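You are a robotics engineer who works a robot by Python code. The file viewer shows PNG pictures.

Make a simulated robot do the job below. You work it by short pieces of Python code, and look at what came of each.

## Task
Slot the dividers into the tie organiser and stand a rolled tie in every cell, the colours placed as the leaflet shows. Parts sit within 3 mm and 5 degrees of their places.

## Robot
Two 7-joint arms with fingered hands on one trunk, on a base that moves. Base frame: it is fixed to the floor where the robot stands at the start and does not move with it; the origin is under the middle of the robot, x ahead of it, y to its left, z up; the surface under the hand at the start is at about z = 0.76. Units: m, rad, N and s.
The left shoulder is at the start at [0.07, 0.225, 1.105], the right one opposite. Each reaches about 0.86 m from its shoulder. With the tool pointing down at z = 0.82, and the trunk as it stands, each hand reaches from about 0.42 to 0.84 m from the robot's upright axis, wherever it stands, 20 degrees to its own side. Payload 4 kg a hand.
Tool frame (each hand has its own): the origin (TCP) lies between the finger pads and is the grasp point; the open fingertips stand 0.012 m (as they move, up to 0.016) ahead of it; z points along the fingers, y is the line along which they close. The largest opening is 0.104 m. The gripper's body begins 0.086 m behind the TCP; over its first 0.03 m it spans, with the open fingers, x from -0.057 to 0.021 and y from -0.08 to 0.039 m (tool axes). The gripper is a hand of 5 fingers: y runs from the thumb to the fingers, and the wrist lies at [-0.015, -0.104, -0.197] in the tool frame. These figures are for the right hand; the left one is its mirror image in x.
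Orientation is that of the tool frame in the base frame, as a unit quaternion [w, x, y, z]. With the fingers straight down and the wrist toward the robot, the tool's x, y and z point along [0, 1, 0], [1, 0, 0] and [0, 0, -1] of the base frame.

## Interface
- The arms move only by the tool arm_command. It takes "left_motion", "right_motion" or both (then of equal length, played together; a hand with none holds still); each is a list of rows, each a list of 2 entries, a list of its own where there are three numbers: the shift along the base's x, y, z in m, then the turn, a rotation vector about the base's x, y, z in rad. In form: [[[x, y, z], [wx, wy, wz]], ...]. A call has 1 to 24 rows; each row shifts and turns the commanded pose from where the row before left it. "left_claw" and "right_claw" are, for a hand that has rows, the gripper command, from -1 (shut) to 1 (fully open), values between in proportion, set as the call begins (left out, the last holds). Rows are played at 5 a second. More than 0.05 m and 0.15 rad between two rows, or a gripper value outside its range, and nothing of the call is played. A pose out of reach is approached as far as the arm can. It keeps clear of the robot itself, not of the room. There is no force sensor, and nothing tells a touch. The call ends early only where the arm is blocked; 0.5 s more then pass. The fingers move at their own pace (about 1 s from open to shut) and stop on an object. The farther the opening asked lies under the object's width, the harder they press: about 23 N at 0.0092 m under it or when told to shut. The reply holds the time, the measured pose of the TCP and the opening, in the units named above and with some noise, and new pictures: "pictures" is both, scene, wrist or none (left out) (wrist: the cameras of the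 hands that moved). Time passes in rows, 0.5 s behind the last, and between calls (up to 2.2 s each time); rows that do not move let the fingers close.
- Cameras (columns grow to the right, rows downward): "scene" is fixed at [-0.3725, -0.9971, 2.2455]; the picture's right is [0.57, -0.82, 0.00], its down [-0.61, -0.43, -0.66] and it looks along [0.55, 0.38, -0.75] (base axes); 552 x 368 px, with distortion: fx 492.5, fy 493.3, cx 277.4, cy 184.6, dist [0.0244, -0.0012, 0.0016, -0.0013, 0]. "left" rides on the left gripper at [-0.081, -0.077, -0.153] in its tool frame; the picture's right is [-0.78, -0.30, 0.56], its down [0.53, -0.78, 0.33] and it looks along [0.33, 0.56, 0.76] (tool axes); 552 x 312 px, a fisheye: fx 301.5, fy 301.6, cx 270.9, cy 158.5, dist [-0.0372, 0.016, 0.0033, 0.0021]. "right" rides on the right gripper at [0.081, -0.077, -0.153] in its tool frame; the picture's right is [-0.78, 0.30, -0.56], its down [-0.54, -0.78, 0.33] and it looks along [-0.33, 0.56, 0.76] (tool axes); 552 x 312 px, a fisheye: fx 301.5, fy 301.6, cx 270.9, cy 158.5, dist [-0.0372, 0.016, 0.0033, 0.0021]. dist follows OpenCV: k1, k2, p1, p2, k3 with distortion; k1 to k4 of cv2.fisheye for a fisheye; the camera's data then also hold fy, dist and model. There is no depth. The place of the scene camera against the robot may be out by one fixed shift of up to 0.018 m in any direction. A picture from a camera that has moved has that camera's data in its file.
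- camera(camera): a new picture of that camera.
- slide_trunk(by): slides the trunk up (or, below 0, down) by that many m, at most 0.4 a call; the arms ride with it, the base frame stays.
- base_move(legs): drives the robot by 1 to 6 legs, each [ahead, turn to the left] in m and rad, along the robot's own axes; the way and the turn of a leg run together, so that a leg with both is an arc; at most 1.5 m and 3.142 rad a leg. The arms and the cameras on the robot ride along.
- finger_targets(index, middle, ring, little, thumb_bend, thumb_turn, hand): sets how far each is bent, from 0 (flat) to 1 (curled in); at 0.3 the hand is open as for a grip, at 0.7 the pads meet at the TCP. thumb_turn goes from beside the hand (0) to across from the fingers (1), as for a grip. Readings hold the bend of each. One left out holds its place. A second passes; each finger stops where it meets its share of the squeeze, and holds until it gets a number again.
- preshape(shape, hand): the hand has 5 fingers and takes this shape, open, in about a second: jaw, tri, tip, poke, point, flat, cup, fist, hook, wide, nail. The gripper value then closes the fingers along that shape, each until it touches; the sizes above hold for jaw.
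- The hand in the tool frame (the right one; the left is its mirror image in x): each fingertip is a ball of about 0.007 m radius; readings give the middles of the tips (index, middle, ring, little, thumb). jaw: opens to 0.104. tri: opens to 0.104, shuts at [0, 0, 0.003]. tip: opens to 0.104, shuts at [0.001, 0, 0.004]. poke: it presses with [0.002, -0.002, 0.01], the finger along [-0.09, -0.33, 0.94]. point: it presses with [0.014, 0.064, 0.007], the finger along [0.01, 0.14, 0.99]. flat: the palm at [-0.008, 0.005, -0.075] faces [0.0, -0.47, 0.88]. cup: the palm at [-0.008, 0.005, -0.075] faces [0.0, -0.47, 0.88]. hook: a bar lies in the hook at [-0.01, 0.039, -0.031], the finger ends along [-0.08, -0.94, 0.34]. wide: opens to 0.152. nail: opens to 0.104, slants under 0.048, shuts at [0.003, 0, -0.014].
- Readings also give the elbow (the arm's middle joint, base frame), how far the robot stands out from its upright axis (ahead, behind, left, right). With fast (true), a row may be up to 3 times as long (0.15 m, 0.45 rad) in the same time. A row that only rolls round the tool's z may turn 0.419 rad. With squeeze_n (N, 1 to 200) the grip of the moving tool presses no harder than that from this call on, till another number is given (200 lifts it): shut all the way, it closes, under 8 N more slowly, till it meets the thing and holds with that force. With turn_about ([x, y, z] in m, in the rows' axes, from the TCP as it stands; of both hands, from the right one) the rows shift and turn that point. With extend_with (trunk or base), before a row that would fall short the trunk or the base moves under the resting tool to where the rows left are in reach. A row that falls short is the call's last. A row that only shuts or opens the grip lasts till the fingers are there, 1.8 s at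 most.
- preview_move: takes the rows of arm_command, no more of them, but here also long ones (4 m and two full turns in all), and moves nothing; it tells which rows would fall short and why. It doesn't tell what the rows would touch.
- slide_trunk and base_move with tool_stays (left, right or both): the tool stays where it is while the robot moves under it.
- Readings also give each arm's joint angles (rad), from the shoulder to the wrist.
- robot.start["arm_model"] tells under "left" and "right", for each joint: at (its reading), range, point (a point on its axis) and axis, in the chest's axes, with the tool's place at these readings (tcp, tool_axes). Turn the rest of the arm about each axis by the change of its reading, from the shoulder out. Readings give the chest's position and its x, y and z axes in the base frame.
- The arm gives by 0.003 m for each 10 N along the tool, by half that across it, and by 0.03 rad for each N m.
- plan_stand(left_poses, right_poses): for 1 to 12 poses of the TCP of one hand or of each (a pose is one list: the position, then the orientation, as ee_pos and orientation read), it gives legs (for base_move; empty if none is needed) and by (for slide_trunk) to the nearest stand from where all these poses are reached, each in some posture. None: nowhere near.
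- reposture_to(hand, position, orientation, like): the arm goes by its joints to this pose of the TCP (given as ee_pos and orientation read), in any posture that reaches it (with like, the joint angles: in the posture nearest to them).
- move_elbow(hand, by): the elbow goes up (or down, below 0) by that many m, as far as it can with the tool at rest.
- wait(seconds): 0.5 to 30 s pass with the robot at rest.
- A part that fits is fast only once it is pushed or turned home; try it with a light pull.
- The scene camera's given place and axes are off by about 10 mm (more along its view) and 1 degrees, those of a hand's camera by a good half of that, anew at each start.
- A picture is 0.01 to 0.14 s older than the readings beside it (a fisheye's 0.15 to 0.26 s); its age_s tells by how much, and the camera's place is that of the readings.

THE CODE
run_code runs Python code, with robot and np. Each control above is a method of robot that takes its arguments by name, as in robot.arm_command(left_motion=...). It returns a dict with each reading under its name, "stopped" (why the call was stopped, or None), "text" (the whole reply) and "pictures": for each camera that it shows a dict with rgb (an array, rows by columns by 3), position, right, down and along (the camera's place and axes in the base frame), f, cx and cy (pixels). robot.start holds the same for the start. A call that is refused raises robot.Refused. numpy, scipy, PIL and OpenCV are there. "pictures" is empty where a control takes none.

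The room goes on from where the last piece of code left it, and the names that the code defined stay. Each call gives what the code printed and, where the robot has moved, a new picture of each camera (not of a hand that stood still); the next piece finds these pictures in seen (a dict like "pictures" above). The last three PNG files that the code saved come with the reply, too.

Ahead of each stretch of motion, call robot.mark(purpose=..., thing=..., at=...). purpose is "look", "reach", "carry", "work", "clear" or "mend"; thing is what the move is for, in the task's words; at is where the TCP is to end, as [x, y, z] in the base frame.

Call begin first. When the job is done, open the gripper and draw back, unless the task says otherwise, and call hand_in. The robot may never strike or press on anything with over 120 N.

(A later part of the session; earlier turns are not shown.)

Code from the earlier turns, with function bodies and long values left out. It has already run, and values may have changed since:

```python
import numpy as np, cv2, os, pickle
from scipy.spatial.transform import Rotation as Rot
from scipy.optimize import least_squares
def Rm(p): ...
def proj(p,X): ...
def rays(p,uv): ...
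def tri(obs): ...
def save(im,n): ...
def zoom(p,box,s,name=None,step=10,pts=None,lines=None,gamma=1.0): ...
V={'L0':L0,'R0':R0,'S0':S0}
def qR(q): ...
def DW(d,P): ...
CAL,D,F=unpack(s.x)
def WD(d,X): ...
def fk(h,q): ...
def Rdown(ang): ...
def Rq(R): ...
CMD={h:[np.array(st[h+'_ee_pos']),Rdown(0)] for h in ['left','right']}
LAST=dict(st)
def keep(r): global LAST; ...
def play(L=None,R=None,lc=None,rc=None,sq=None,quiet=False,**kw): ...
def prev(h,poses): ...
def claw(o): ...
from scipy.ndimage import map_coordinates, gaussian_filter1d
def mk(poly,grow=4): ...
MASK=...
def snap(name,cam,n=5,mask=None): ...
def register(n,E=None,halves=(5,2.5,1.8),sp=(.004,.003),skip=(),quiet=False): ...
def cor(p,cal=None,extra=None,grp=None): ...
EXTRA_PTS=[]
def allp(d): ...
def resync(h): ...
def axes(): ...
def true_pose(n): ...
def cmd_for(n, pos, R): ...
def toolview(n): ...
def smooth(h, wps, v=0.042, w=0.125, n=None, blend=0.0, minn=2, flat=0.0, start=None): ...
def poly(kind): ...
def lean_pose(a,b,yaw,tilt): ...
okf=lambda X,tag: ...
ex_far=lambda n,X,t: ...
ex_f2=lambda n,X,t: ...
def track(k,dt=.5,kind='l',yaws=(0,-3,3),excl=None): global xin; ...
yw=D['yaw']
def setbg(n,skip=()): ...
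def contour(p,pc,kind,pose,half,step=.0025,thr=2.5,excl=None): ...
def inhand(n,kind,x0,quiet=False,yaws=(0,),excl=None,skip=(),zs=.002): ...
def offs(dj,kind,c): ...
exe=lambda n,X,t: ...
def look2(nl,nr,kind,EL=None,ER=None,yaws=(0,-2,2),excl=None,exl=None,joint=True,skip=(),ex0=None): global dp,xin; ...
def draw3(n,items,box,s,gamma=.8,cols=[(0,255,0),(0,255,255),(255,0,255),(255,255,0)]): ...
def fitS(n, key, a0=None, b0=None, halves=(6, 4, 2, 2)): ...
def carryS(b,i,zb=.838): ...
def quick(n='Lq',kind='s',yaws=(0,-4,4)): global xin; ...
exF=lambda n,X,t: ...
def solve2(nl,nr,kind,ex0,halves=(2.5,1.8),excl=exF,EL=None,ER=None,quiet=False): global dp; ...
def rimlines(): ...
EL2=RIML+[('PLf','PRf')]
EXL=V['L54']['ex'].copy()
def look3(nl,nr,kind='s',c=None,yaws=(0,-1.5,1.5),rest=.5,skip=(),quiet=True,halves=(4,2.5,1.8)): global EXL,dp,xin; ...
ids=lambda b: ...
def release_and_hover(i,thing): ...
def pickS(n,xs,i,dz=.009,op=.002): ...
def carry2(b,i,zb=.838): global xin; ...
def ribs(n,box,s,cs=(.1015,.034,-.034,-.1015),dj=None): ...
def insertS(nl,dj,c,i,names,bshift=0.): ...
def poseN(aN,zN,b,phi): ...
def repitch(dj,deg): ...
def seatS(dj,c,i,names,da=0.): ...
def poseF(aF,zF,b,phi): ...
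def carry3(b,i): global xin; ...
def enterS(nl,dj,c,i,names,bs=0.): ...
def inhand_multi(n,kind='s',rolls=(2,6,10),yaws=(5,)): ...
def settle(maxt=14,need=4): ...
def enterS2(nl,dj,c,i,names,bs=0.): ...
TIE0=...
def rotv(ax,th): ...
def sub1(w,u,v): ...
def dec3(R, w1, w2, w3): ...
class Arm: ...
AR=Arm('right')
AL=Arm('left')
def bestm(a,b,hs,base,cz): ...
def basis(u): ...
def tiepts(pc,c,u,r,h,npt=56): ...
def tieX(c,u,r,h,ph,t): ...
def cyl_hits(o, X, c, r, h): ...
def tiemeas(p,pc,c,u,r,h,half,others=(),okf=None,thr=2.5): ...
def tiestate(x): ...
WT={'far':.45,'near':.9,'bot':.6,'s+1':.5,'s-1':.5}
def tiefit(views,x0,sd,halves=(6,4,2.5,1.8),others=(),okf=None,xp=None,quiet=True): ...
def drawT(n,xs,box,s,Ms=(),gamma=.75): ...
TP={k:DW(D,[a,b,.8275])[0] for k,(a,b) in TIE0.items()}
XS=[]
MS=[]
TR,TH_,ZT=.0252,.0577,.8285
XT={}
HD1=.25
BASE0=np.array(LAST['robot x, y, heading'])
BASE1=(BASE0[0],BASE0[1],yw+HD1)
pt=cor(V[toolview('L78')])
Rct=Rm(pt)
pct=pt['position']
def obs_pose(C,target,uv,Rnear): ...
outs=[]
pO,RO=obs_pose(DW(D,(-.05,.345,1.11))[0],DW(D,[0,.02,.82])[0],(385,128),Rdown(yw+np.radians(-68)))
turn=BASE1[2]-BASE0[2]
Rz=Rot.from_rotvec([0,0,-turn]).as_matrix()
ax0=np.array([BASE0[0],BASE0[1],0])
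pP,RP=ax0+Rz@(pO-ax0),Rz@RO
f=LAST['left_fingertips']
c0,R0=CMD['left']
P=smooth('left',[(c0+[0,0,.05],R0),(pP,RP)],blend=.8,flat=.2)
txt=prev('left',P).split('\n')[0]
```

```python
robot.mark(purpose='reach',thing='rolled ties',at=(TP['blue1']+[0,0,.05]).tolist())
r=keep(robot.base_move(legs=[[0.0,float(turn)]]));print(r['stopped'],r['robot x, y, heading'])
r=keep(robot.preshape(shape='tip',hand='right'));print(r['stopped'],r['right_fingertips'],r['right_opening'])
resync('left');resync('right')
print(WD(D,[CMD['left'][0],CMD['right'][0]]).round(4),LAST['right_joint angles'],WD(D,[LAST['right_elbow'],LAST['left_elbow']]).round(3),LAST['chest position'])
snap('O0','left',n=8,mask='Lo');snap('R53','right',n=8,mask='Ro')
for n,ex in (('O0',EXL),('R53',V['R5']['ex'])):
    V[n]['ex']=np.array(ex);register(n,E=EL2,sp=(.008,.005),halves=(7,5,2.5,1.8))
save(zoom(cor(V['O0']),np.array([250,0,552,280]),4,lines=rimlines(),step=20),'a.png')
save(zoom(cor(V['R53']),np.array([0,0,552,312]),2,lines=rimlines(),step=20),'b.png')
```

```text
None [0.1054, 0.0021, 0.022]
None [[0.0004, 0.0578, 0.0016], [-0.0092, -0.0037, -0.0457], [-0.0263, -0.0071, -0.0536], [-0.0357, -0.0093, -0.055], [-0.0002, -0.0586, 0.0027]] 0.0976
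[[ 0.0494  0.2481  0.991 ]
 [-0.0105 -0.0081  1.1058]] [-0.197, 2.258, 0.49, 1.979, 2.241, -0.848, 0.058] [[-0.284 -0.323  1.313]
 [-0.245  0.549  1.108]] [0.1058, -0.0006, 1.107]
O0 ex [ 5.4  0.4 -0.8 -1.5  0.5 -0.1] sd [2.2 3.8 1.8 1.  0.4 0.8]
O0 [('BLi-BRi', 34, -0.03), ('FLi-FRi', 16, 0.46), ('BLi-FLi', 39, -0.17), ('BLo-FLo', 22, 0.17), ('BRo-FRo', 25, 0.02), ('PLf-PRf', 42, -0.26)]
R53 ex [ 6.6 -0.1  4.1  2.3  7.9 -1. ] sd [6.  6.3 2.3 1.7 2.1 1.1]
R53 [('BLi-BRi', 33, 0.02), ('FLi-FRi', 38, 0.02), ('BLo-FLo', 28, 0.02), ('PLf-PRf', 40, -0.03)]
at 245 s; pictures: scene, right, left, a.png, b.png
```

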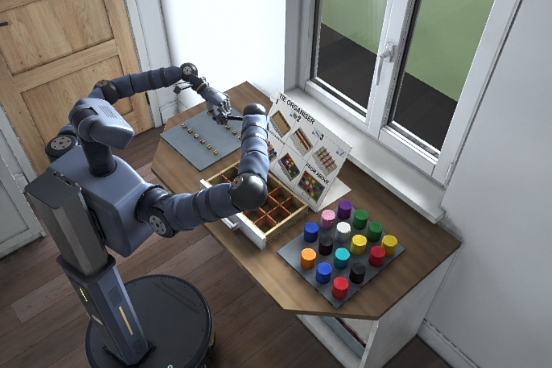

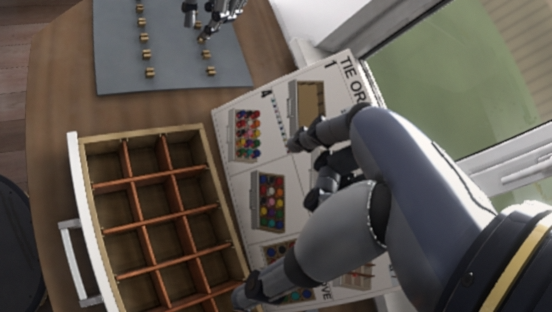

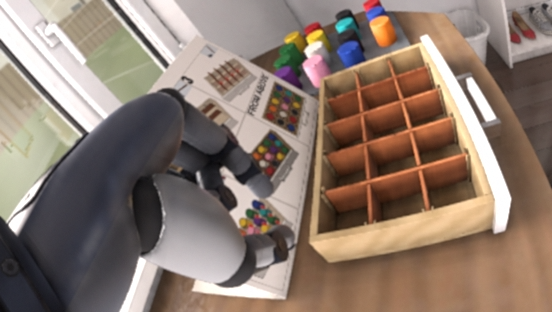

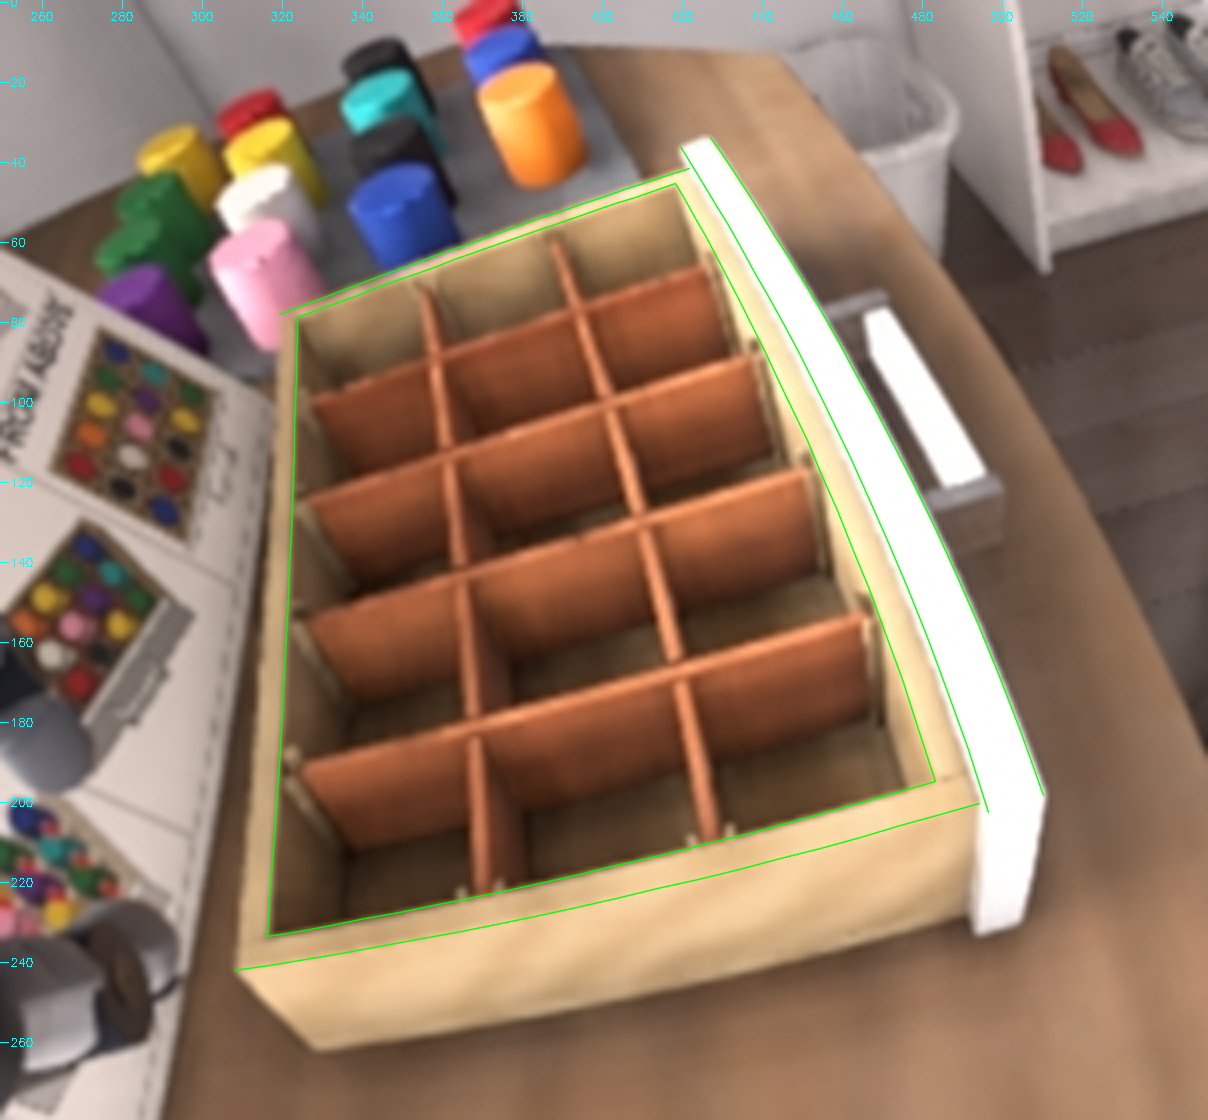

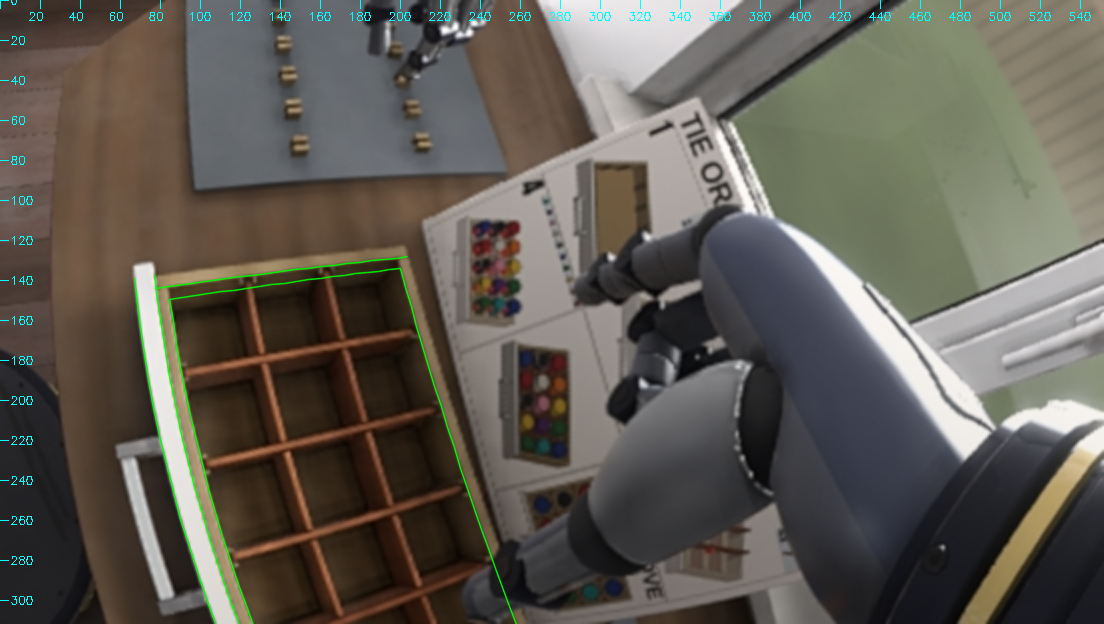

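```python
SB=(.1015,.034,-.034,-.1015);LA=(.034,-.034);ZD=.8207
def gridpts(d):
    P={}
    for i,c in enumerate(SB):
        for s,e in (('+',.002),('-',-.002)):
            P['s%d%sN'%(i,s)]=DW(d,[-.093,c+e,ZD])[0];P['s%d%sF'%(i,s)]=DW(d,[.093,c+e,ZD])[0]
    for i,c in enumerate(LA):
        for s,e in (('+',.002),('-',-.002)):
            P['l%d%sL'%(i,s)]=DW(d,[c+e,.16,ZD])[0];P['l%d%sR'%(i,s)]=DW(d,[c+e,-.16,ZD])[0]
    return P
EXTRA_PTS.append(gridpts)
def gridE(n):
    # of each divider top, the edge on the side away from the camera
    c=WD(D,[V[n]['position']])[0];E=[]
    for i,b in enumerate(SB):
        for s in (['+'] if c[1]<b-.012 else ['-'] if c[1]>b+.012 else ['+','-']): E.append(('s%d%sN'%(i,s),'s%d%sF'%(i,s)))
    for i,a in enumerate(LA):
        for s in (['+'] if c[0]<a-.012 else ['-'] if c[0]>a+.012 else ['+','-']): E.append(('l%d%sL'%(i,s),'l%d%sR'%(i,s)))
    return E
def glines():
    P=allp(D);return rimlines()+[(P[k],P[k[:-1]+('F' if k[0]=='s' else 'R')]) for k in P if k[:1] in 'sl' and k[-1] in 'NL' and k[2:3] in ('+','-')]
V['R53']['ex']=np.zeros(6);register('R53',E=EL2+gridE('R53'),sp=(.006,.004),halves=(3,2.5,1.8))
register('O0',E=EL2+gridE('O0'),sp=(.008,.005),halves=(2.5,1.8))
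save(zoom(cor(V['R53']),np.array([50,110,270,312]),5,lines=glines(),step=20,gamma=.7),'a.png')
def balls(n,h,box,s):
    t=toolview(n);pc=cor(V[t]);box=np.array(box);c=zoom(pc,box,s,step=20,gamma=.6)
    for f in V[n]['rd'][h+'_fingertips']:
        f=np.array(f);d=f-pc['position'];d/=np.linalg.norm(d);e1=np.cross(d,[0,0,1.]);e1/=np.linalg.norm(e1);e2=np.cross(d,e1);ph=np.linspace(0,2*np.pi,30)
        uv=proj(pc,f+.007*(np.cos(ph)[:,None]*e1+np.sin(ph)[:,None]*e2));cv2.polylines(c,[np.round(((uv-box[:2]+.5)*s-.5)*16).astype(np.int32)],True,(0,255,0),1,cv2.LINE_AA,4)
    return c
save(balls('R53','right',[210,100,400,312],5),'b.png')
save(balls('O0','left',[180,130,320,280],6),'c.png')
```

```text
R53 ex [ 4.2 -3.5  4.1 -0.6 -0.7 -2.4] sd [3.7 4.1 1.5 1.2 1.1 0.6]
R53 [('BLi-BRi', 35, -0.21), ('FLi-FRi', 39, 0.03), ('BLi-FLi', 26, 0.1), ('BLo-FLo', 29, 0.04), ('PLf-PRf', 41, 0.04), ('s0+N-s0+F', 25, 0.23), ('s1+N-s1+F', 26, 0.2), ('s2-N-s2-F', 26, -0.02), ('s3-N-s3-F', 11, -0.58), ('l0+L-l0+R', 40, -0.02), ('l1+L-l1+R', 37, 0.13)]
O0 ex [ 4.4 -0.8 -1.4 -1.9  0.5  0.4] sd [1.8 2.6 1.4 0.7 0.3 0.7]
O0 [('BLi-BRi', 33, -0.03), ('FLi-FRi', 16, 0.22), ('BLi-FLi', 39, 0.16), ('BRi-FRi', 11, -0.25), ('BLo-FLo', 23, 0.53), ('BRo-FRo', 24, 0.36), ('PLf-PRf', 42, -0.55), ('s0-N-s0-F', 32, 0.43), ('s1-N-s1-F', 29, 0.26), ('s2-N-s2-F', 26, 0.24), ('s3-N-s3-F', 21, -0.2), ('l0+L-l0+R', 27, 0.14), ('l1+L-l1+R', 24, 0.2)]
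at 245 s; pictures: a.png, b.png, c.png
```

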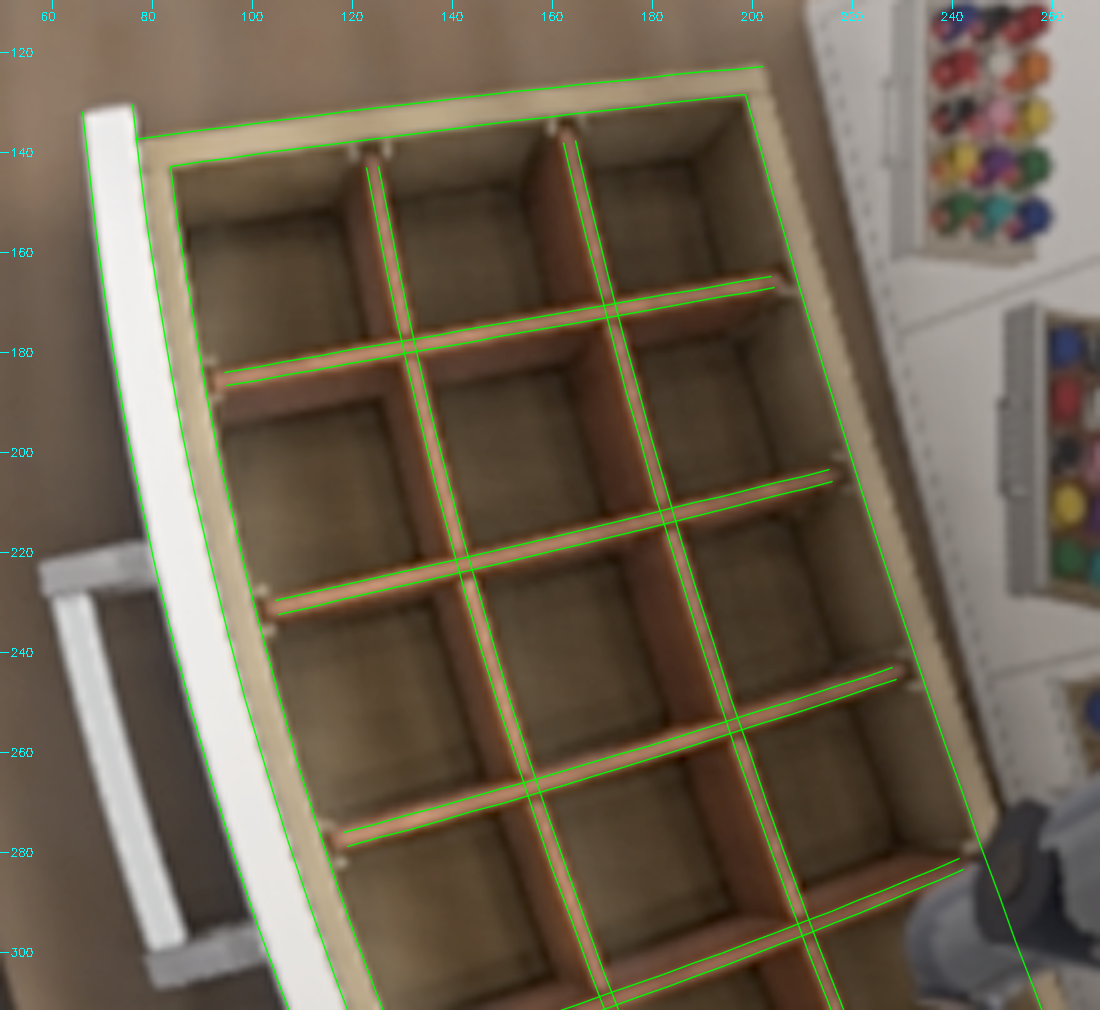

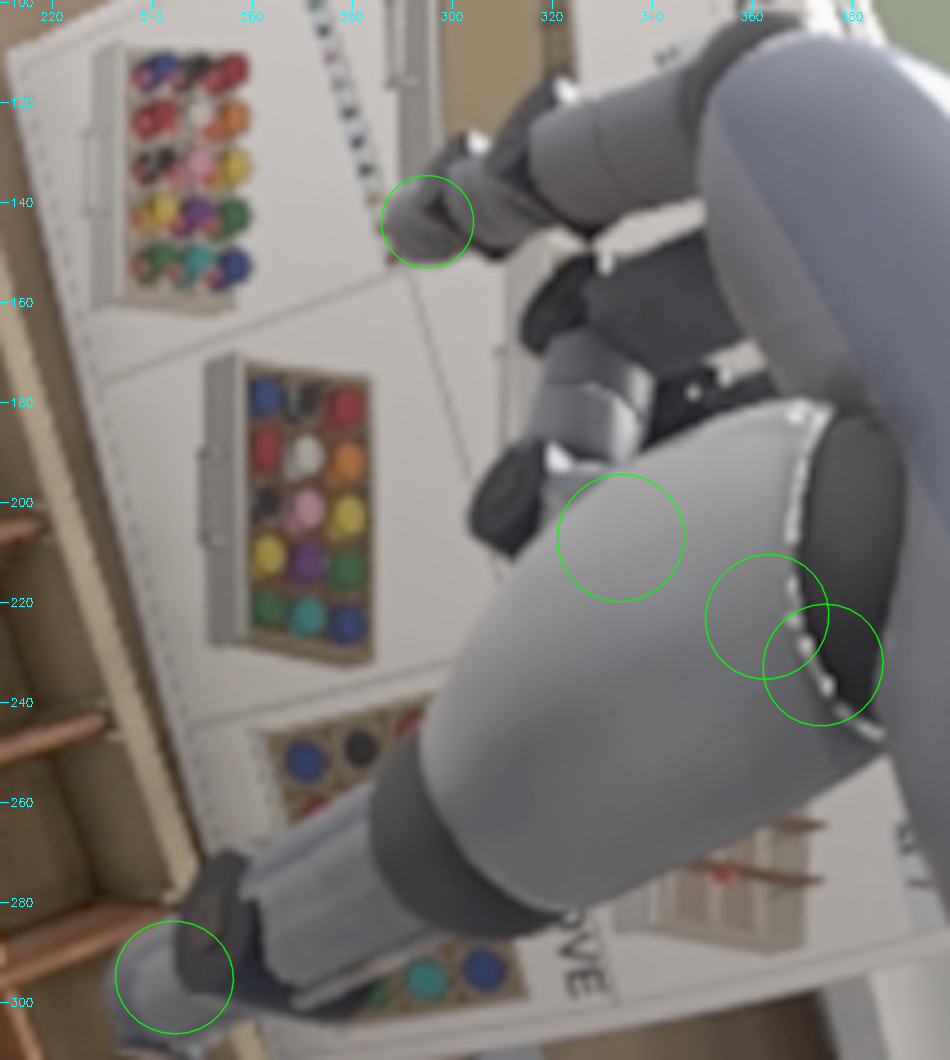

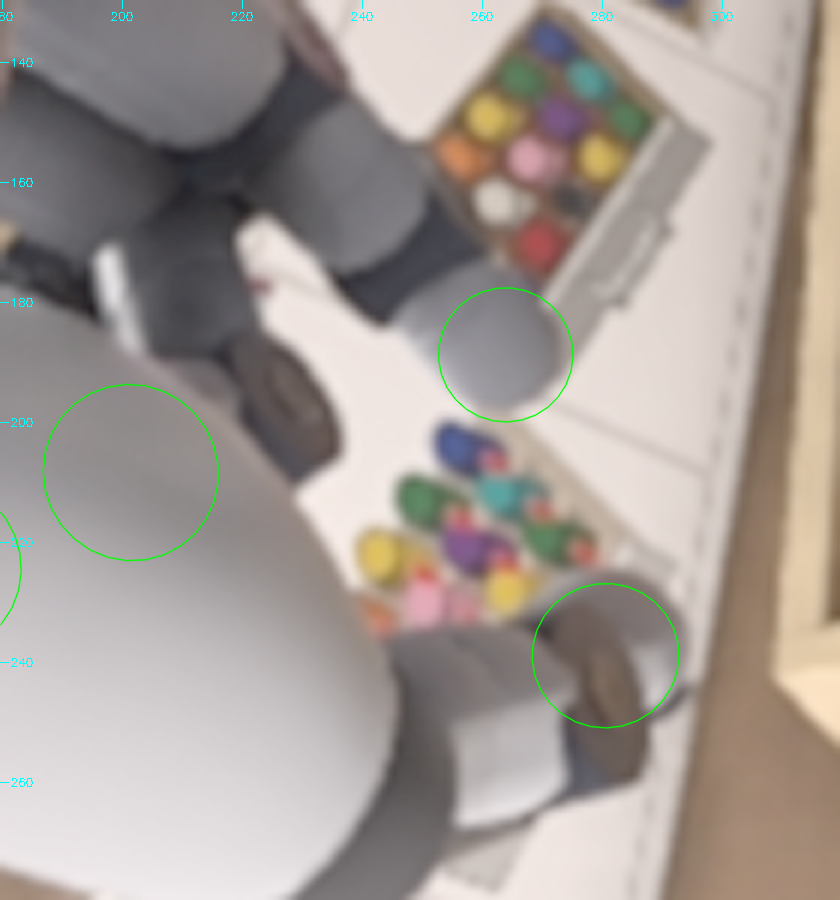

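```python
for obs in ([('S4',(317,212)),('R44',(221,107))],[('S4',(351.5,147)),('O0',(196,36)),('R44',(330,11))]):
    X,e=tri([(cor(V[n]),np.array(u,float)) for n,u in obs]);print(WD(D,[X]).round(3),e)
RH=lambda d:Rdown(yw+np.radians(d))
ZG=.8253
def Dp(a,b,z): return DW(D,[a,b,z])[0]
def tie_ab(k): return WD(D,[TP[k]])[0][:2]
def cycle(k,hd,cell,hc=45):
    a,b=tie_ab(k);return [(Dp(a,b,.88),RH(hd)),(Dp(a,b,ZG),RH(hd)),(Dp(a,b,.91),RH(hd)),(Dp(*cell,.91),RH(hc)),(Dp(*cell,ZG),RH(hc)),(Dp(*cell,.88),RH(hc))]
print(np.degrees(np.arctan2(CMD['right'][1][1,1],CMD['right'][1][0,1])-yw))
for seq in ([('pink',45,(0,0)),('white',45,(0,.068)),('purple',0,(0,-.068))],[('pink',45,(0,0)),('black1',45,(0,.136)),('yellow2',-35,(.068,0))],[('pink',45,(0,0)),('red2',-20,(.068,.136)),('green2',-20,(.068,-.068))],[('pink',45,(0,0)),('black2',20,(-.068,0)),('red1',45,(-.068,.068))],[('pink',45,(0,0)),('blue2',45,(-.068,.136)),('green1',0,(-.068,-.136))]):
    P=sum([cycle(*s) for s in seq],[])
    try: print([s[0] for s in seq],prev('right',P).split('right fingertips')[0])
    except Exception as e: print(e)
```

```text
[[ 0.154 -0.189  0.753]] [array([-0. ,  0.1]), array([ 0.1, -0.2])]
[[ 0.292 -0.2    1.024]] [array([-0.2, -0.2]), array([-0.5, -0.1]), array([-0.2,  0.9])]
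47.02782983906578
['pink', 'white', 'purple'] every row is in reach

['pink', 'black1', 'yellow2'] right hand would fall short: row 14, 15 (row 14: joint 1 at its end (1 is at the shoulder); short by 0.05 m and 0.0 rad; another posture of the arm reaches the last pose; with extend_with the robot looks for a place from which the rows are in reach)

['pink', 'red2', 'green2'] right hand would fall short: row 11 (row 11: joint 1, 2 at its end (1 is at the shoulder); short by 0.026 m and 0.0 rad; another posture of the arm reaches the last pose; with extend_with the robot looks for a place from which the rows are in reach)

['pink', 'black2', 'red1'] every row is in reach

['pink', 'blue2', 'green1'] every row is in reach
at 249 s; pictures: scene
```

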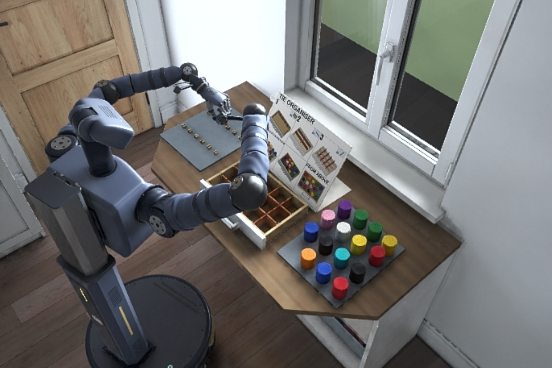

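```python
BASE=(LAST['chest position'][0],LAST['chest position'][1],np.arctan2(LAST['chest axes'][0][1],LAST['chest axes'][0][0]));print(BASE,BASE[2]-yw)
def fam(p,R,step=2):
    Q,E,d=AR.sols(p,R,BASE,1.107);mg=np.minimum(Q-AR.lo,AR.hi-Q).min(1);ok=(mg>0)&(Q[:,4]>0)&(Q[:,5]<.4)
    print('d',round(d,3))
    for i in np.where(ok)[0][::step]: print('  ',i,Q[i].round(2),round(mg[i],2),WD(D,[E[i]])[0].round(2))
for nm,p_,R_ in [('now',*CMD['right']),('pink',Dp(.13,-.262,.88),RH(45)),('far',Dp(.208,-.487,.825),RH(-35)),('BL',Dp(.068,.136,.825),RH(45)),('FM',Dp(-.068,0,.9),RH(45))]:
    print(nm,end=' ');fam(p_,R_,3)
```

```text
(0.1058, -0.0006, np.float64(0.020301271352689384)) 0.24232477285403836
now d 0.382
   37 [ 2.88  0.96 -2.54  1.99  2.14 -0.92  0.13] 0.02 [-0.27 -0.33  1.3 ]
   40 [ 2.58  1.1  -2.13  1.99  1.94 -1.12  0.25] 0.39 [-0.24 -0.35  1.24]
   43 [ 2.09  1.16 -1.53  1.99  1.79 -1.33  0.32] 0.52 [-0.2  -0.35  1.18]
   46 [ 1.62  1.09 -0.95  1.99  1.65 -1.56  0.35] 0.45 [-0.17 -0.33  1.13]
   49 [ 1.34  0.94 -0.56  1.99  1.52 -1.78  0.36] 0.22 [-0.14 -0.3   1.08]
   52 [ 1.21  0.74 -0.31  1.99  1.37 -2.01  0.33] 0.0 [-0.11 -0.25  1.04]
   178 [-0.11  2.38  0.34  1.99  2.41 -0.74 -0.07] 0.19 [-0.3  -0.3   1.35]
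   181 [-0.26  2.19  0.6   1.99  2.14 -0.92  0.13] 0.38 [-0.27 -0.33  1.3 ]
   184 [-0.56  2.04  1.01  1.99  1.94 -1.12  0.25] 0.52 [-0.24 -0.35  1.24]
   187 [-1.05  1.98  1.61  1.99  1.79 -1.33  0.32] 0.1 [-0.2  -0.35  1.18]
pink d 0.53
   33 [ 2.13  1.31 -2.4   1.32  2.26 -0.84 -0.85] 0.17 [-0.23 -0.38  1.15]
   36 [ 1.48  1.38 -1.56  1.32  1.99 -0.98 -0.74] 0.87 [-0.24 -0.38  1.1 ]
   39 [ 0.85  1.31 -0.73  1.32  1.76 -1.14 -0.69] 0.87 [-0.24 -0.38  1.05]
   42 [ 0.62  1.17 -0.3   1.32  1.55 -1.3  -0.67] 0.7 [-0.24 -0.36  1.01]
   45 [ 0.56  1.02 -0.03  1.32  1.35 -1.47 -0.69] 0.54 [-0.22 -0.34  0.97]
   48 [ 0.58  0.86  0.16  1.32  1.15 -1.62 -0.74] 0.38 [-0.21 -0.31  0.94]
   51 [ 0.63  0.71  0.33  1.32  0.94 -1.77 -0.83] 0.24 [-0.19 -0.27  0.92]
   54 [ 0.71  0.57  0.5   1.32  0.7  -1.89 -0.94] 0.12 [-0.17 -0.23  0.91]
   57 [ 0.81  0.44  0.66  1.32  0.45 -1.98 -1.09] 0.03 [-0.15 -0.19  0.92]
   173 [-0.74  2.02  0.2   1.32  2.72 -0.71 -1.1 ] 0.15 [-0.22 -0.35  1.2 ]
   176 [-0.9   1.87  0.56  1.32  2.37 -0.8  -0.9 ] 0.25 [-0.23 -0.37  1.16]
far d 0.624
   25 [ 1.71  1.03 -2.52  0.59  2.09 -0.6   0.4 ] 0.04 [-0.16 -0.32  1.12]
   28 [ 1.61  1.08 -2.18  0.59  1.8  -0.67  0.45] 0.38 [-0.16 -0.33  1.1 ]
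   31 [ 1.46  1.11 -1.8   0.59  1.54 -0.75  0.46] 0.56 [-0.17 -0.33  1.08]
   34 [ 1.3   1.11 -1.4   0.59  1.3  -0.83  0.44] 0.56 [-0.17 -0.33  1.07]
   37 [ 1.15  1.08 -1.01  0.59  1.08 -0.9   0.41] 0.56 [-0.18 -0.33  1.05]
   40 [ 1.03  1.03 -0.67  0.59  0.86 -0.96  0.35] 0.56 [-0.17 -0.32  1.03]
   43 [ 0.97  0.97 -0.36  0.59  0.65 -1.02  0.28] 0.56 [-0.17 -0.31  1.01]
   46 [ 0.94  0.9  -0.08  0.59  0.44 -1.06  0.2 ] 0.56 [-0.16 -0.3   1.  ]
   49 [ 0.94  0.82  0.16  0.59  0.23 -1.08  0.12] 0.56 [-0.15 -0.28  0.99]
   52 [ 0.97  0.75  0.39  0.59  0.02 -1.09  0.03] 0.56 [-0.14 -0.27  0.99]
BL d 0.437
   30 [ 2.04  0.45 -2.53  1.77  1.09 -0.31  1.18] 0.03 [-0.1  -0.16  1.23]
   33 [ 1.89  0.59 -2.29  1.77  1.14 -0.5   0.95] 0.28 [-0.09 -0.2   1.18]
   36 [ 1.68  0.7  -1.99  1.77  1.12 -0.69  0.79] 0.58 [-0.09 -0.22  1.13]
   39 [ 1.43  0.75 -1.64  1.77  1.05 -0.88  0.66] 0.74 [-0.1  -0.24  1.07]
   42 [ 1.17  0.73 -1.29  1.77  0.97 -1.05  0.52] 0.74 [-0.12 -0.23  1.01]
   45 [ 0.94  0.64 -0.97  1.77  0.87 -1.22  0.38] 0.74 [-0.13 -0.22  0.95]
   48 [ 0.76  0.51 -0.7   1.77  0.75 -1.37  0.23] 0.64 [-0.15 -0.19  0.9 ]
   51 [ 0.64  0.35 -0.48  1.77  0.62 -1.5   0.07] 0.5 [-0.18 -0.15  0.87]
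   54 [ 0.56  0.17 -0.29  1.77  0.46 -1.61 -0.11] 0.4 [-0.2  -0.1   0.84]
   57 [ 0.53 -0.03 -0.11  1.77  0.29 -1.69 -0.3 ] 0.32 [-0.22 -0.04  0.83]
   60 [ 0.52 -0.22  0.06  1.77  0.1  -1.72 -0.51] 0.18 [-0.24  0.02  0.84]
FM d 0.267
   37 [ 2.3   1.24 -2.42  2.41  1.17 -0.78  0.75] 0.11 [-0.23 -0.37  1.18]
   40 [ 1.49  1.34 -1.52  2.41  1.17 -1.02  0.63] 0.11 [-0.23 -0.38  1.1 ]
   43 [ 0.72  1.23 -0.67  2.41  1.14 -1.24  0.52] 0.11 [-0.23 -0.37  1.03]
   46 [ 0.46  1.02 -0.32  2.41  1.09 -1.47  0.4 ] 0.11 [-0.24 -0.34  0.96]
   49 [ 0.37  0.79 -0.14  2.41  1.01 -1.69  0.28] 0.11 [-0.24 -0.29  0.9 ]
   52 [ 0.35  0.55 -0.02  2.41  0.9  -1.89  0.13] 0.11 [-0.25 -0.23  0.85]
   174 [-0.44  2.41  0.11  2.41  0.77 -0.28  1.4 ] 0.11 [-0.23 -0.28  1.32]
   177 [-0.51  2.18  0.27  2.41  1.08 -0.48  0.99] 0.11 [-0.23 -0.33  1.27]
   180 [-0.71  1.96  0.56  2.41  1.16 -0.71  0.8 ] 0.11 [-0.23 -0.36  1.2 ]
at 249 s; pictures: none, as the robot has not moved
```

```python
a_,b_=tie_ab('pink');hovR=Dp(a_,b_,.885)
Q,E,d=AR.sols(hovR,RH(45),BASE,1.107);qT=Q[37];print(qT.round(2))
q0=np.array(LAST['right_joint angles']);Rb=Rot.from_rotvec([0,0,BASE[2]]).as_matrix()
for u in np.linspace(0,1,9):
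    p_,R_,pts=fk('right',q0+u*(qT-q0));Wd=lambda X:WD(D,np.atleast_2d(X)@Rb.T+[BASE[0],BASE[1],1.107])
    print(round(u,2),Wd(p_)[0].round(3),'z',(np.array(axes())@Rb@R_[:,2]).round(2),'elbow',Wd(pts[3])[0].round(2),'knuckle',Wd(p_+R_@[-.058,.065,-.04])[0].round(3))
```

```text
[ 1.27  1.37 -1.27  1.32  1.92 -1.04 -0.71]
0.0 [-0.008 -0.008  1.108] z [-0.  0. -1.] elbow [-0.28 -0.32  1.32] knuckle [ 0.079 -0.     1.147]
0.12 [ 0.028 -0.092  1.122] z [ 0.07  0.03 -1.  ] elbow [-0.31 -0.35  1.29] knuckle [ 0.112 -0.097  1.168]
0.25 [ 0.048 -0.17   1.116] z [ 0.11  0.07 -0.99] elbow [-0.33 -0.38  1.26] knuckle [ 0.129 -0.185  1.164]
0.38 [ 0.059 -0.233  1.09 ] z [ 0.13  0.09 -0.99] elbow [-0.34 -0.4   1.22] knuckle [ 0.139 -0.255  1.139]
0.5 [ 0.069 -0.275  1.049] z [ 0.12  0.12 -0.99] elbow [-0.34 -0.41  1.18] knuckle [ 0.148 -0.3    1.096]
0.62 [ 0.08  -0.294  1.   ] z [ 0.09  0.13 -0.99] elbow [-0.33 -0.41  1.14] knuckle [ 0.161 -0.318  1.045]
0.75 [ 0.093 -0.294  0.953] z [ 0.05  0.12 -0.99] elbow [-0.31 -0.41  1.11] knuckle [ 0.177 -0.312  0.995]
0.88 [ 0.11  -0.28   0.913] z [ 0.02  0.08 -1.  ] elbow [-0.28 -0.4   1.09] knuckle [ 0.197 -0.289  0.954]
1.0 [ 0.13  -0.262  0.885] z [ 0.  0. -1.] elbow [-0.24 -0.38  1.09] knuckle [ 0.217 -0.257  0.925]
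at 249 s; pictures: none, as the robot has not moved
```

```python
robot.mark(purpose='reach',thing='pink tie',at=hovR.tolist())
r=keep(robot.reposture_to(hand='right',position=hovR.tolist(),orientation=[float(x) for x in Rq(RH(45))],like=[float(x) for x in qT]))
print(r['stopped'],r['right_joint angles'],r['right_ee_pos'],r['right_opening']);CMD['right']=[hovR.copy(),RH(45)]
print((np.array(r['right_ee_pos'])-hovR)*1000, Rot.from_matrix(qR(r['right_orientation'])@RH(45).T).as_rotvec())
keep(robot.wait(seconds=.5))
snap('R54','right',n=6,mask='Ro')
save(drawT('R54',list(XT.values()),[0,0,552,312],2),'a.png')
```

```text
None [1.201, 1.365, -1.185, 1.318, 1.897, -1.054, -0.71] [0.6578, -0.505, 0.8844] 0.0976
[-0.2576 -0.2111 -0.6   ] [-0.001  -0.0018 -0.0031]
at 258 s; pictures: scene, right, a.png
```

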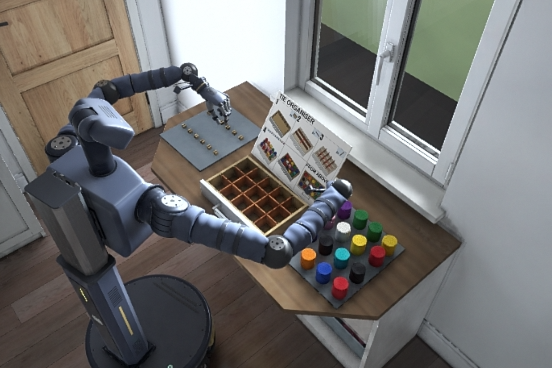

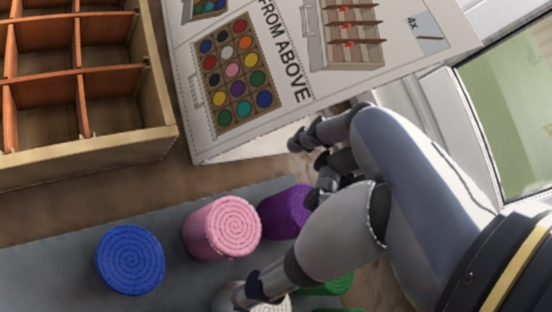

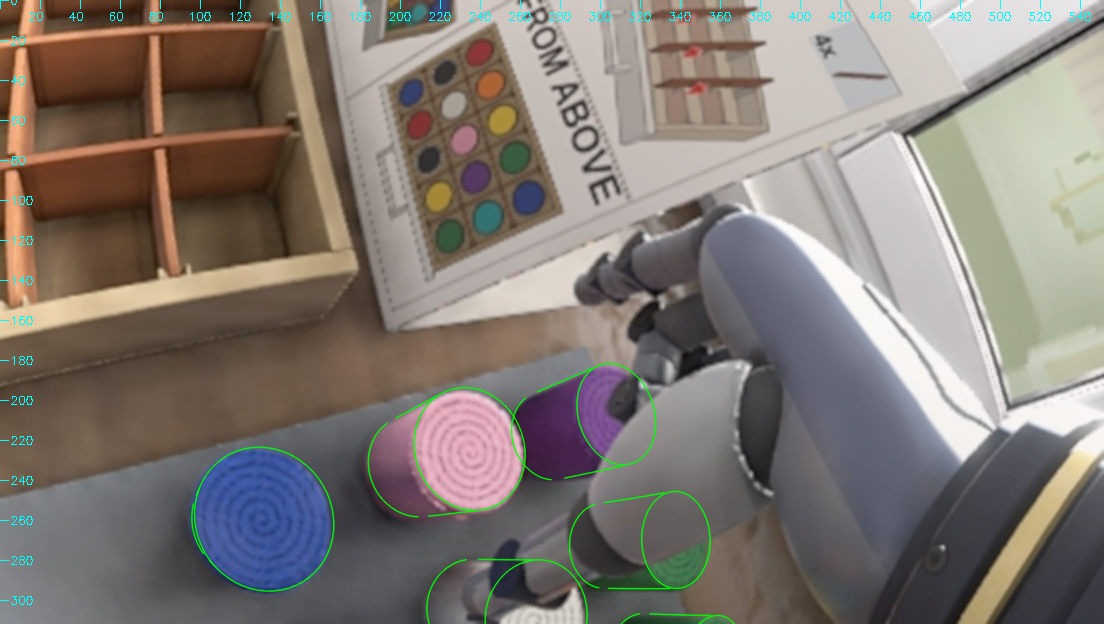

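```python
MASK['Rt0']=mk([[(286,136),(305,122),(350,104),(372,100),(552,215),(552,312),(228,312),(230,290),(250,268),(282,250),(298,228),(303,195),(316,155),(288,153)]],2)
V['R54']['mask']=MASK['Rt0'];V['R54']['tmask']=MASK['Rt0']
oth=lambda k:[TP[j] for j in TP if j!=k]
V['R54']['ex']=np.zeros(6)
for k in ('pink','blue1'):
  for sz in (1e-4,.005):
    x,M,g,cv_=tiefit(['R54'],XT[k],[.01,.01,sz,1e-4,1e-4,1e-5,1e-5],others=oth(k),halves=(4,2.5,1.8),quiet=sz>.001)
    print(k,((WD(D,[x[:3]])[0]-WD(D,[XT[k][:3]])[0])*1000).round(1),g,(cv_[:3]*1000).round(2))
register('R54',E=EL2+gridE('R54'),sp=(.004,.003),halves=(3,2.5,1.8))
for k in ('pink','blue1'):
  for sz in (1e-4,.005):
    x,M,g,cv_=tiefit(['R54'],XT[k],[.01,.01,sz,1e-4,1e-4,1e-5,1e-5],others=oth(k),halves=(4,2.5,1.8))
    print(k,((WD(D,[x[:3]])[0]-WD(D,[XT[k][:3]])[0])*1000).round(1),g,(cv_[:3]*1000).round(2))
print(WD(D,[true_pose('R54')[0],CMD['right'][0]]))
snap('O1','left',n=6,mask='Lo');V['O1']['ex']=V['O0']['ex'].copy();register('O1',E=EL2+gridE('O1'),sp=(.008,.005),halves=(2.5,1.8),quiet=True)
tp=true_pose('R54');F=np.array(LAST['right_fingertips'])[[0,4]]@tp[1].T+tp[0]
save(zoom(cor(V['O1']),np.array([260,0,380,100]),9,pts=F,gamma=.7),'a.png')
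save(drawT('R54',[x],[80,170,280,312],6,[M]),'b.png')
```

```text
R54 [('bot', 23, 0.05), ('far', 31, -0.23), ('near', 24, -0.48), ('s+1', 14, -0.92), ('s-1', 14, -0.17)]
pink [-2.3 -1.4  0. ] [76] [0.2  0.12 0.1 ]
pink [-3.6 -1.5  2.4] [85] [0.43 0.14 0.79]
   R54 [('bot', 9, 0.0), ('far', 44, 0.71), ('near', 11, 0.29), ('s+1', 14, 0.28), ('s-1', 14, -0.07)]
blue1 [-0.4  0.7 -0. ] [56] [0.12 0.15 0.1 ]
blue1 [-0.4  0.7 -4.5] [70] [0.12 0.14 1.03]
R54 ex [1.2 0.5 3.4 0.4 0.6 2. ] sd [2.8 3.1 1.8 0.5 0.2 0.8]
R54 [('BLi-BRi', 20, 0.16), ('BRi-FRi', 37, -0.07), ('BRo-FRo', 41, -0.17), ('s2+N-s2+F', 30, 0.17), ('s3+N-s3+F', 31, -0.92), ('l0+L-l0+R', 19, -0.12), ('l1-L-l1-R', 12, -0.04)]
pink [-0.8 -0.3  0. ] [72] [0.23 0.12 0.1 ]
pink [-3.5 -0.8  4.8] [86] [0.41 0.13 0.76]
blue1 [-0.2  1.3 -0. ] [62] [0.11 0.15 0.1 ]
blue1 [-0.1  1.2 -2.5] [68] [0.12 0.15 1.07]
[[ 0.1301 -0.2613  0.8857]
 [ 0.1296 -0.2621  0.885 ]]
at 262 s; pictures: a.png, b.png
```

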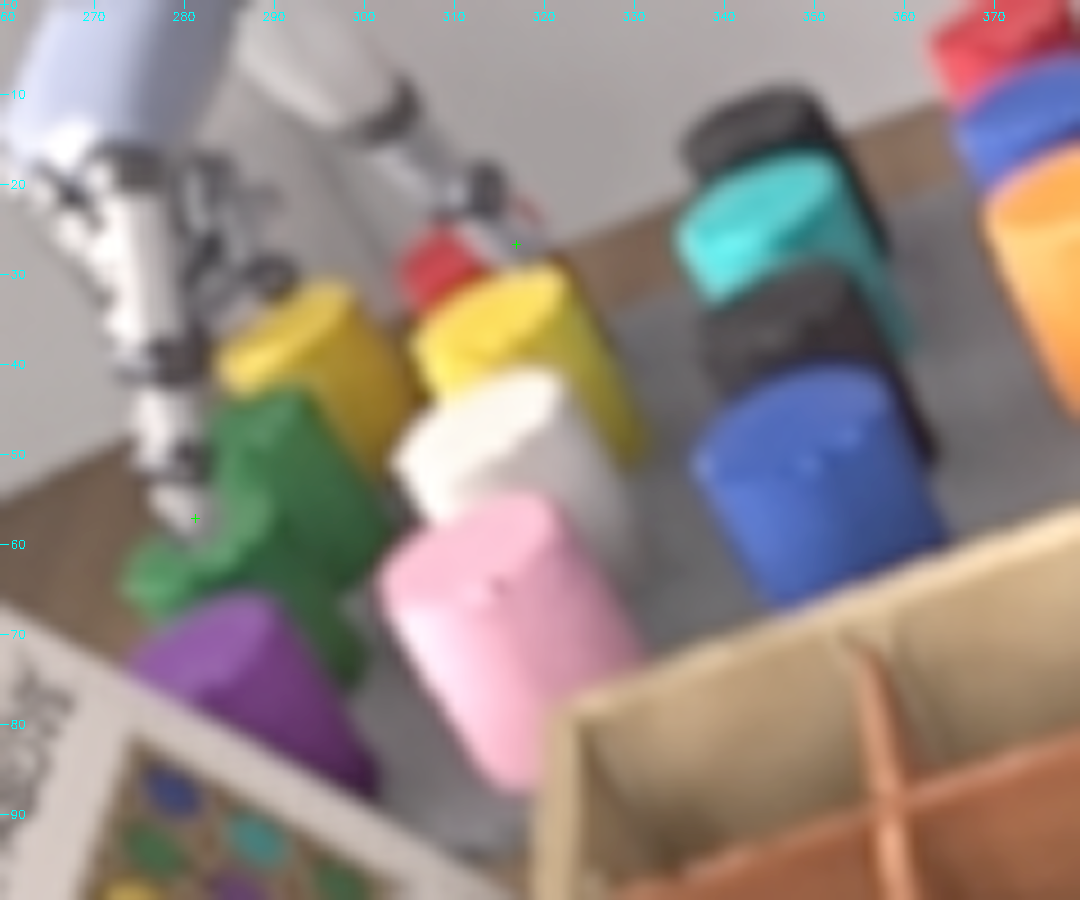

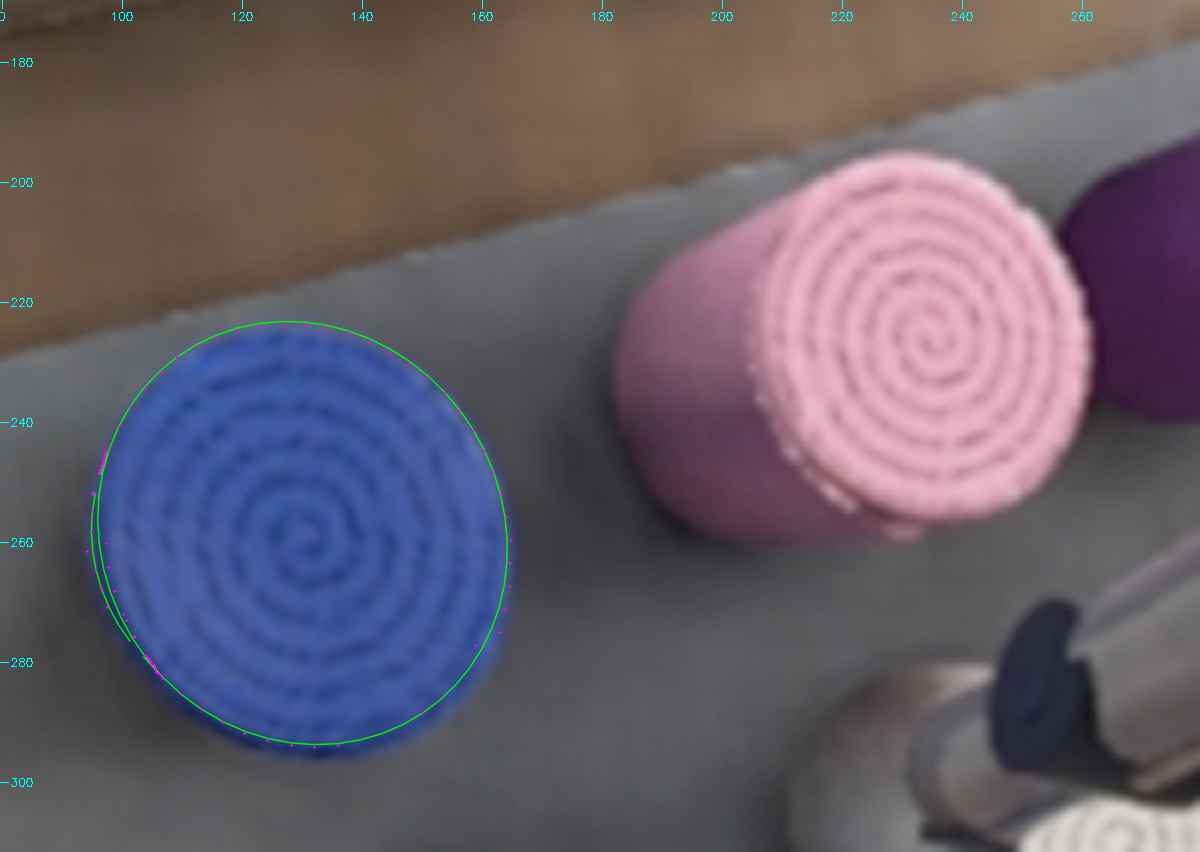

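```python
x,M,g,cv_=tiefit(['R54'],XT['pink'],[.01,.01,1e-4,1e-4,1e-4,1e-5,1e-5],others=oth('pink'),halves=(4,2.5,1.8))
pg,Rg=cmd_for('R54',np.r_[x[:2],ZG],RH(45));print(WD(D,[pg]))
robot.mark(purpose='reach',thing='pink tie',at=pg.tolist())
play(R=smooth('right',[(pg,Rg)],n=6),rc=claw(.066))
print(LAST['right_fingertips'][0],LAST['right_fingertips'][4])
snap('R55','right',n=3,mask='Rt0')
play(R=[(pg,Rg)],rc=claw(.046),sq=200)
print(LAST['right_fingertips'][0],LAST['right_fingertips'][4],LAST['right_bend'])
snap('R56','right',n=6,mask='Rt0');snap('O2','left',n=6,mask='Lo')
save(np.hstack([balls('R55','right',[190,120,350,300],4),balls('R56','right',[190,120,350,300],4)]),'a.png')
save(zoom(V['O2'],np.array([260,0,380,100]),9,gamma=.7),'b.png')
```

```text
[[ 0.1283 -0.2633  0.8246]]
right D [ 0.1289 -0.2649  0.8238] err mm [ 0.2 -1.7 -0.8] rot mrad [ 4. -2. -2.] open 0.0654 q [ 1.07  1.34 -1.2   1.29  1.95 -0.92 -0.8 ] stopped None t 264.4
[-0.0002, 0.0402, 0.0034] [0.0003, -0.0408, 0.003]
right D [ 0.1288 -0.2652  0.8242] err mm [ 0.1 -2.  -0.4] rot mrad [ 1. -3. -2.] open 0.0458 q [ 1.07  1.34 -1.2   1.29  1.95 -0.92 -0.79] stopped None t 265.9
[0.0007, 0.0283, 0.0042] [-0.0004, -0.033, 0.0032] [0.53, 0.97, 0.98, 1.0, 0.52, 1.0]
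at 266 s; pictures: scene, right, a.png, b.png
```

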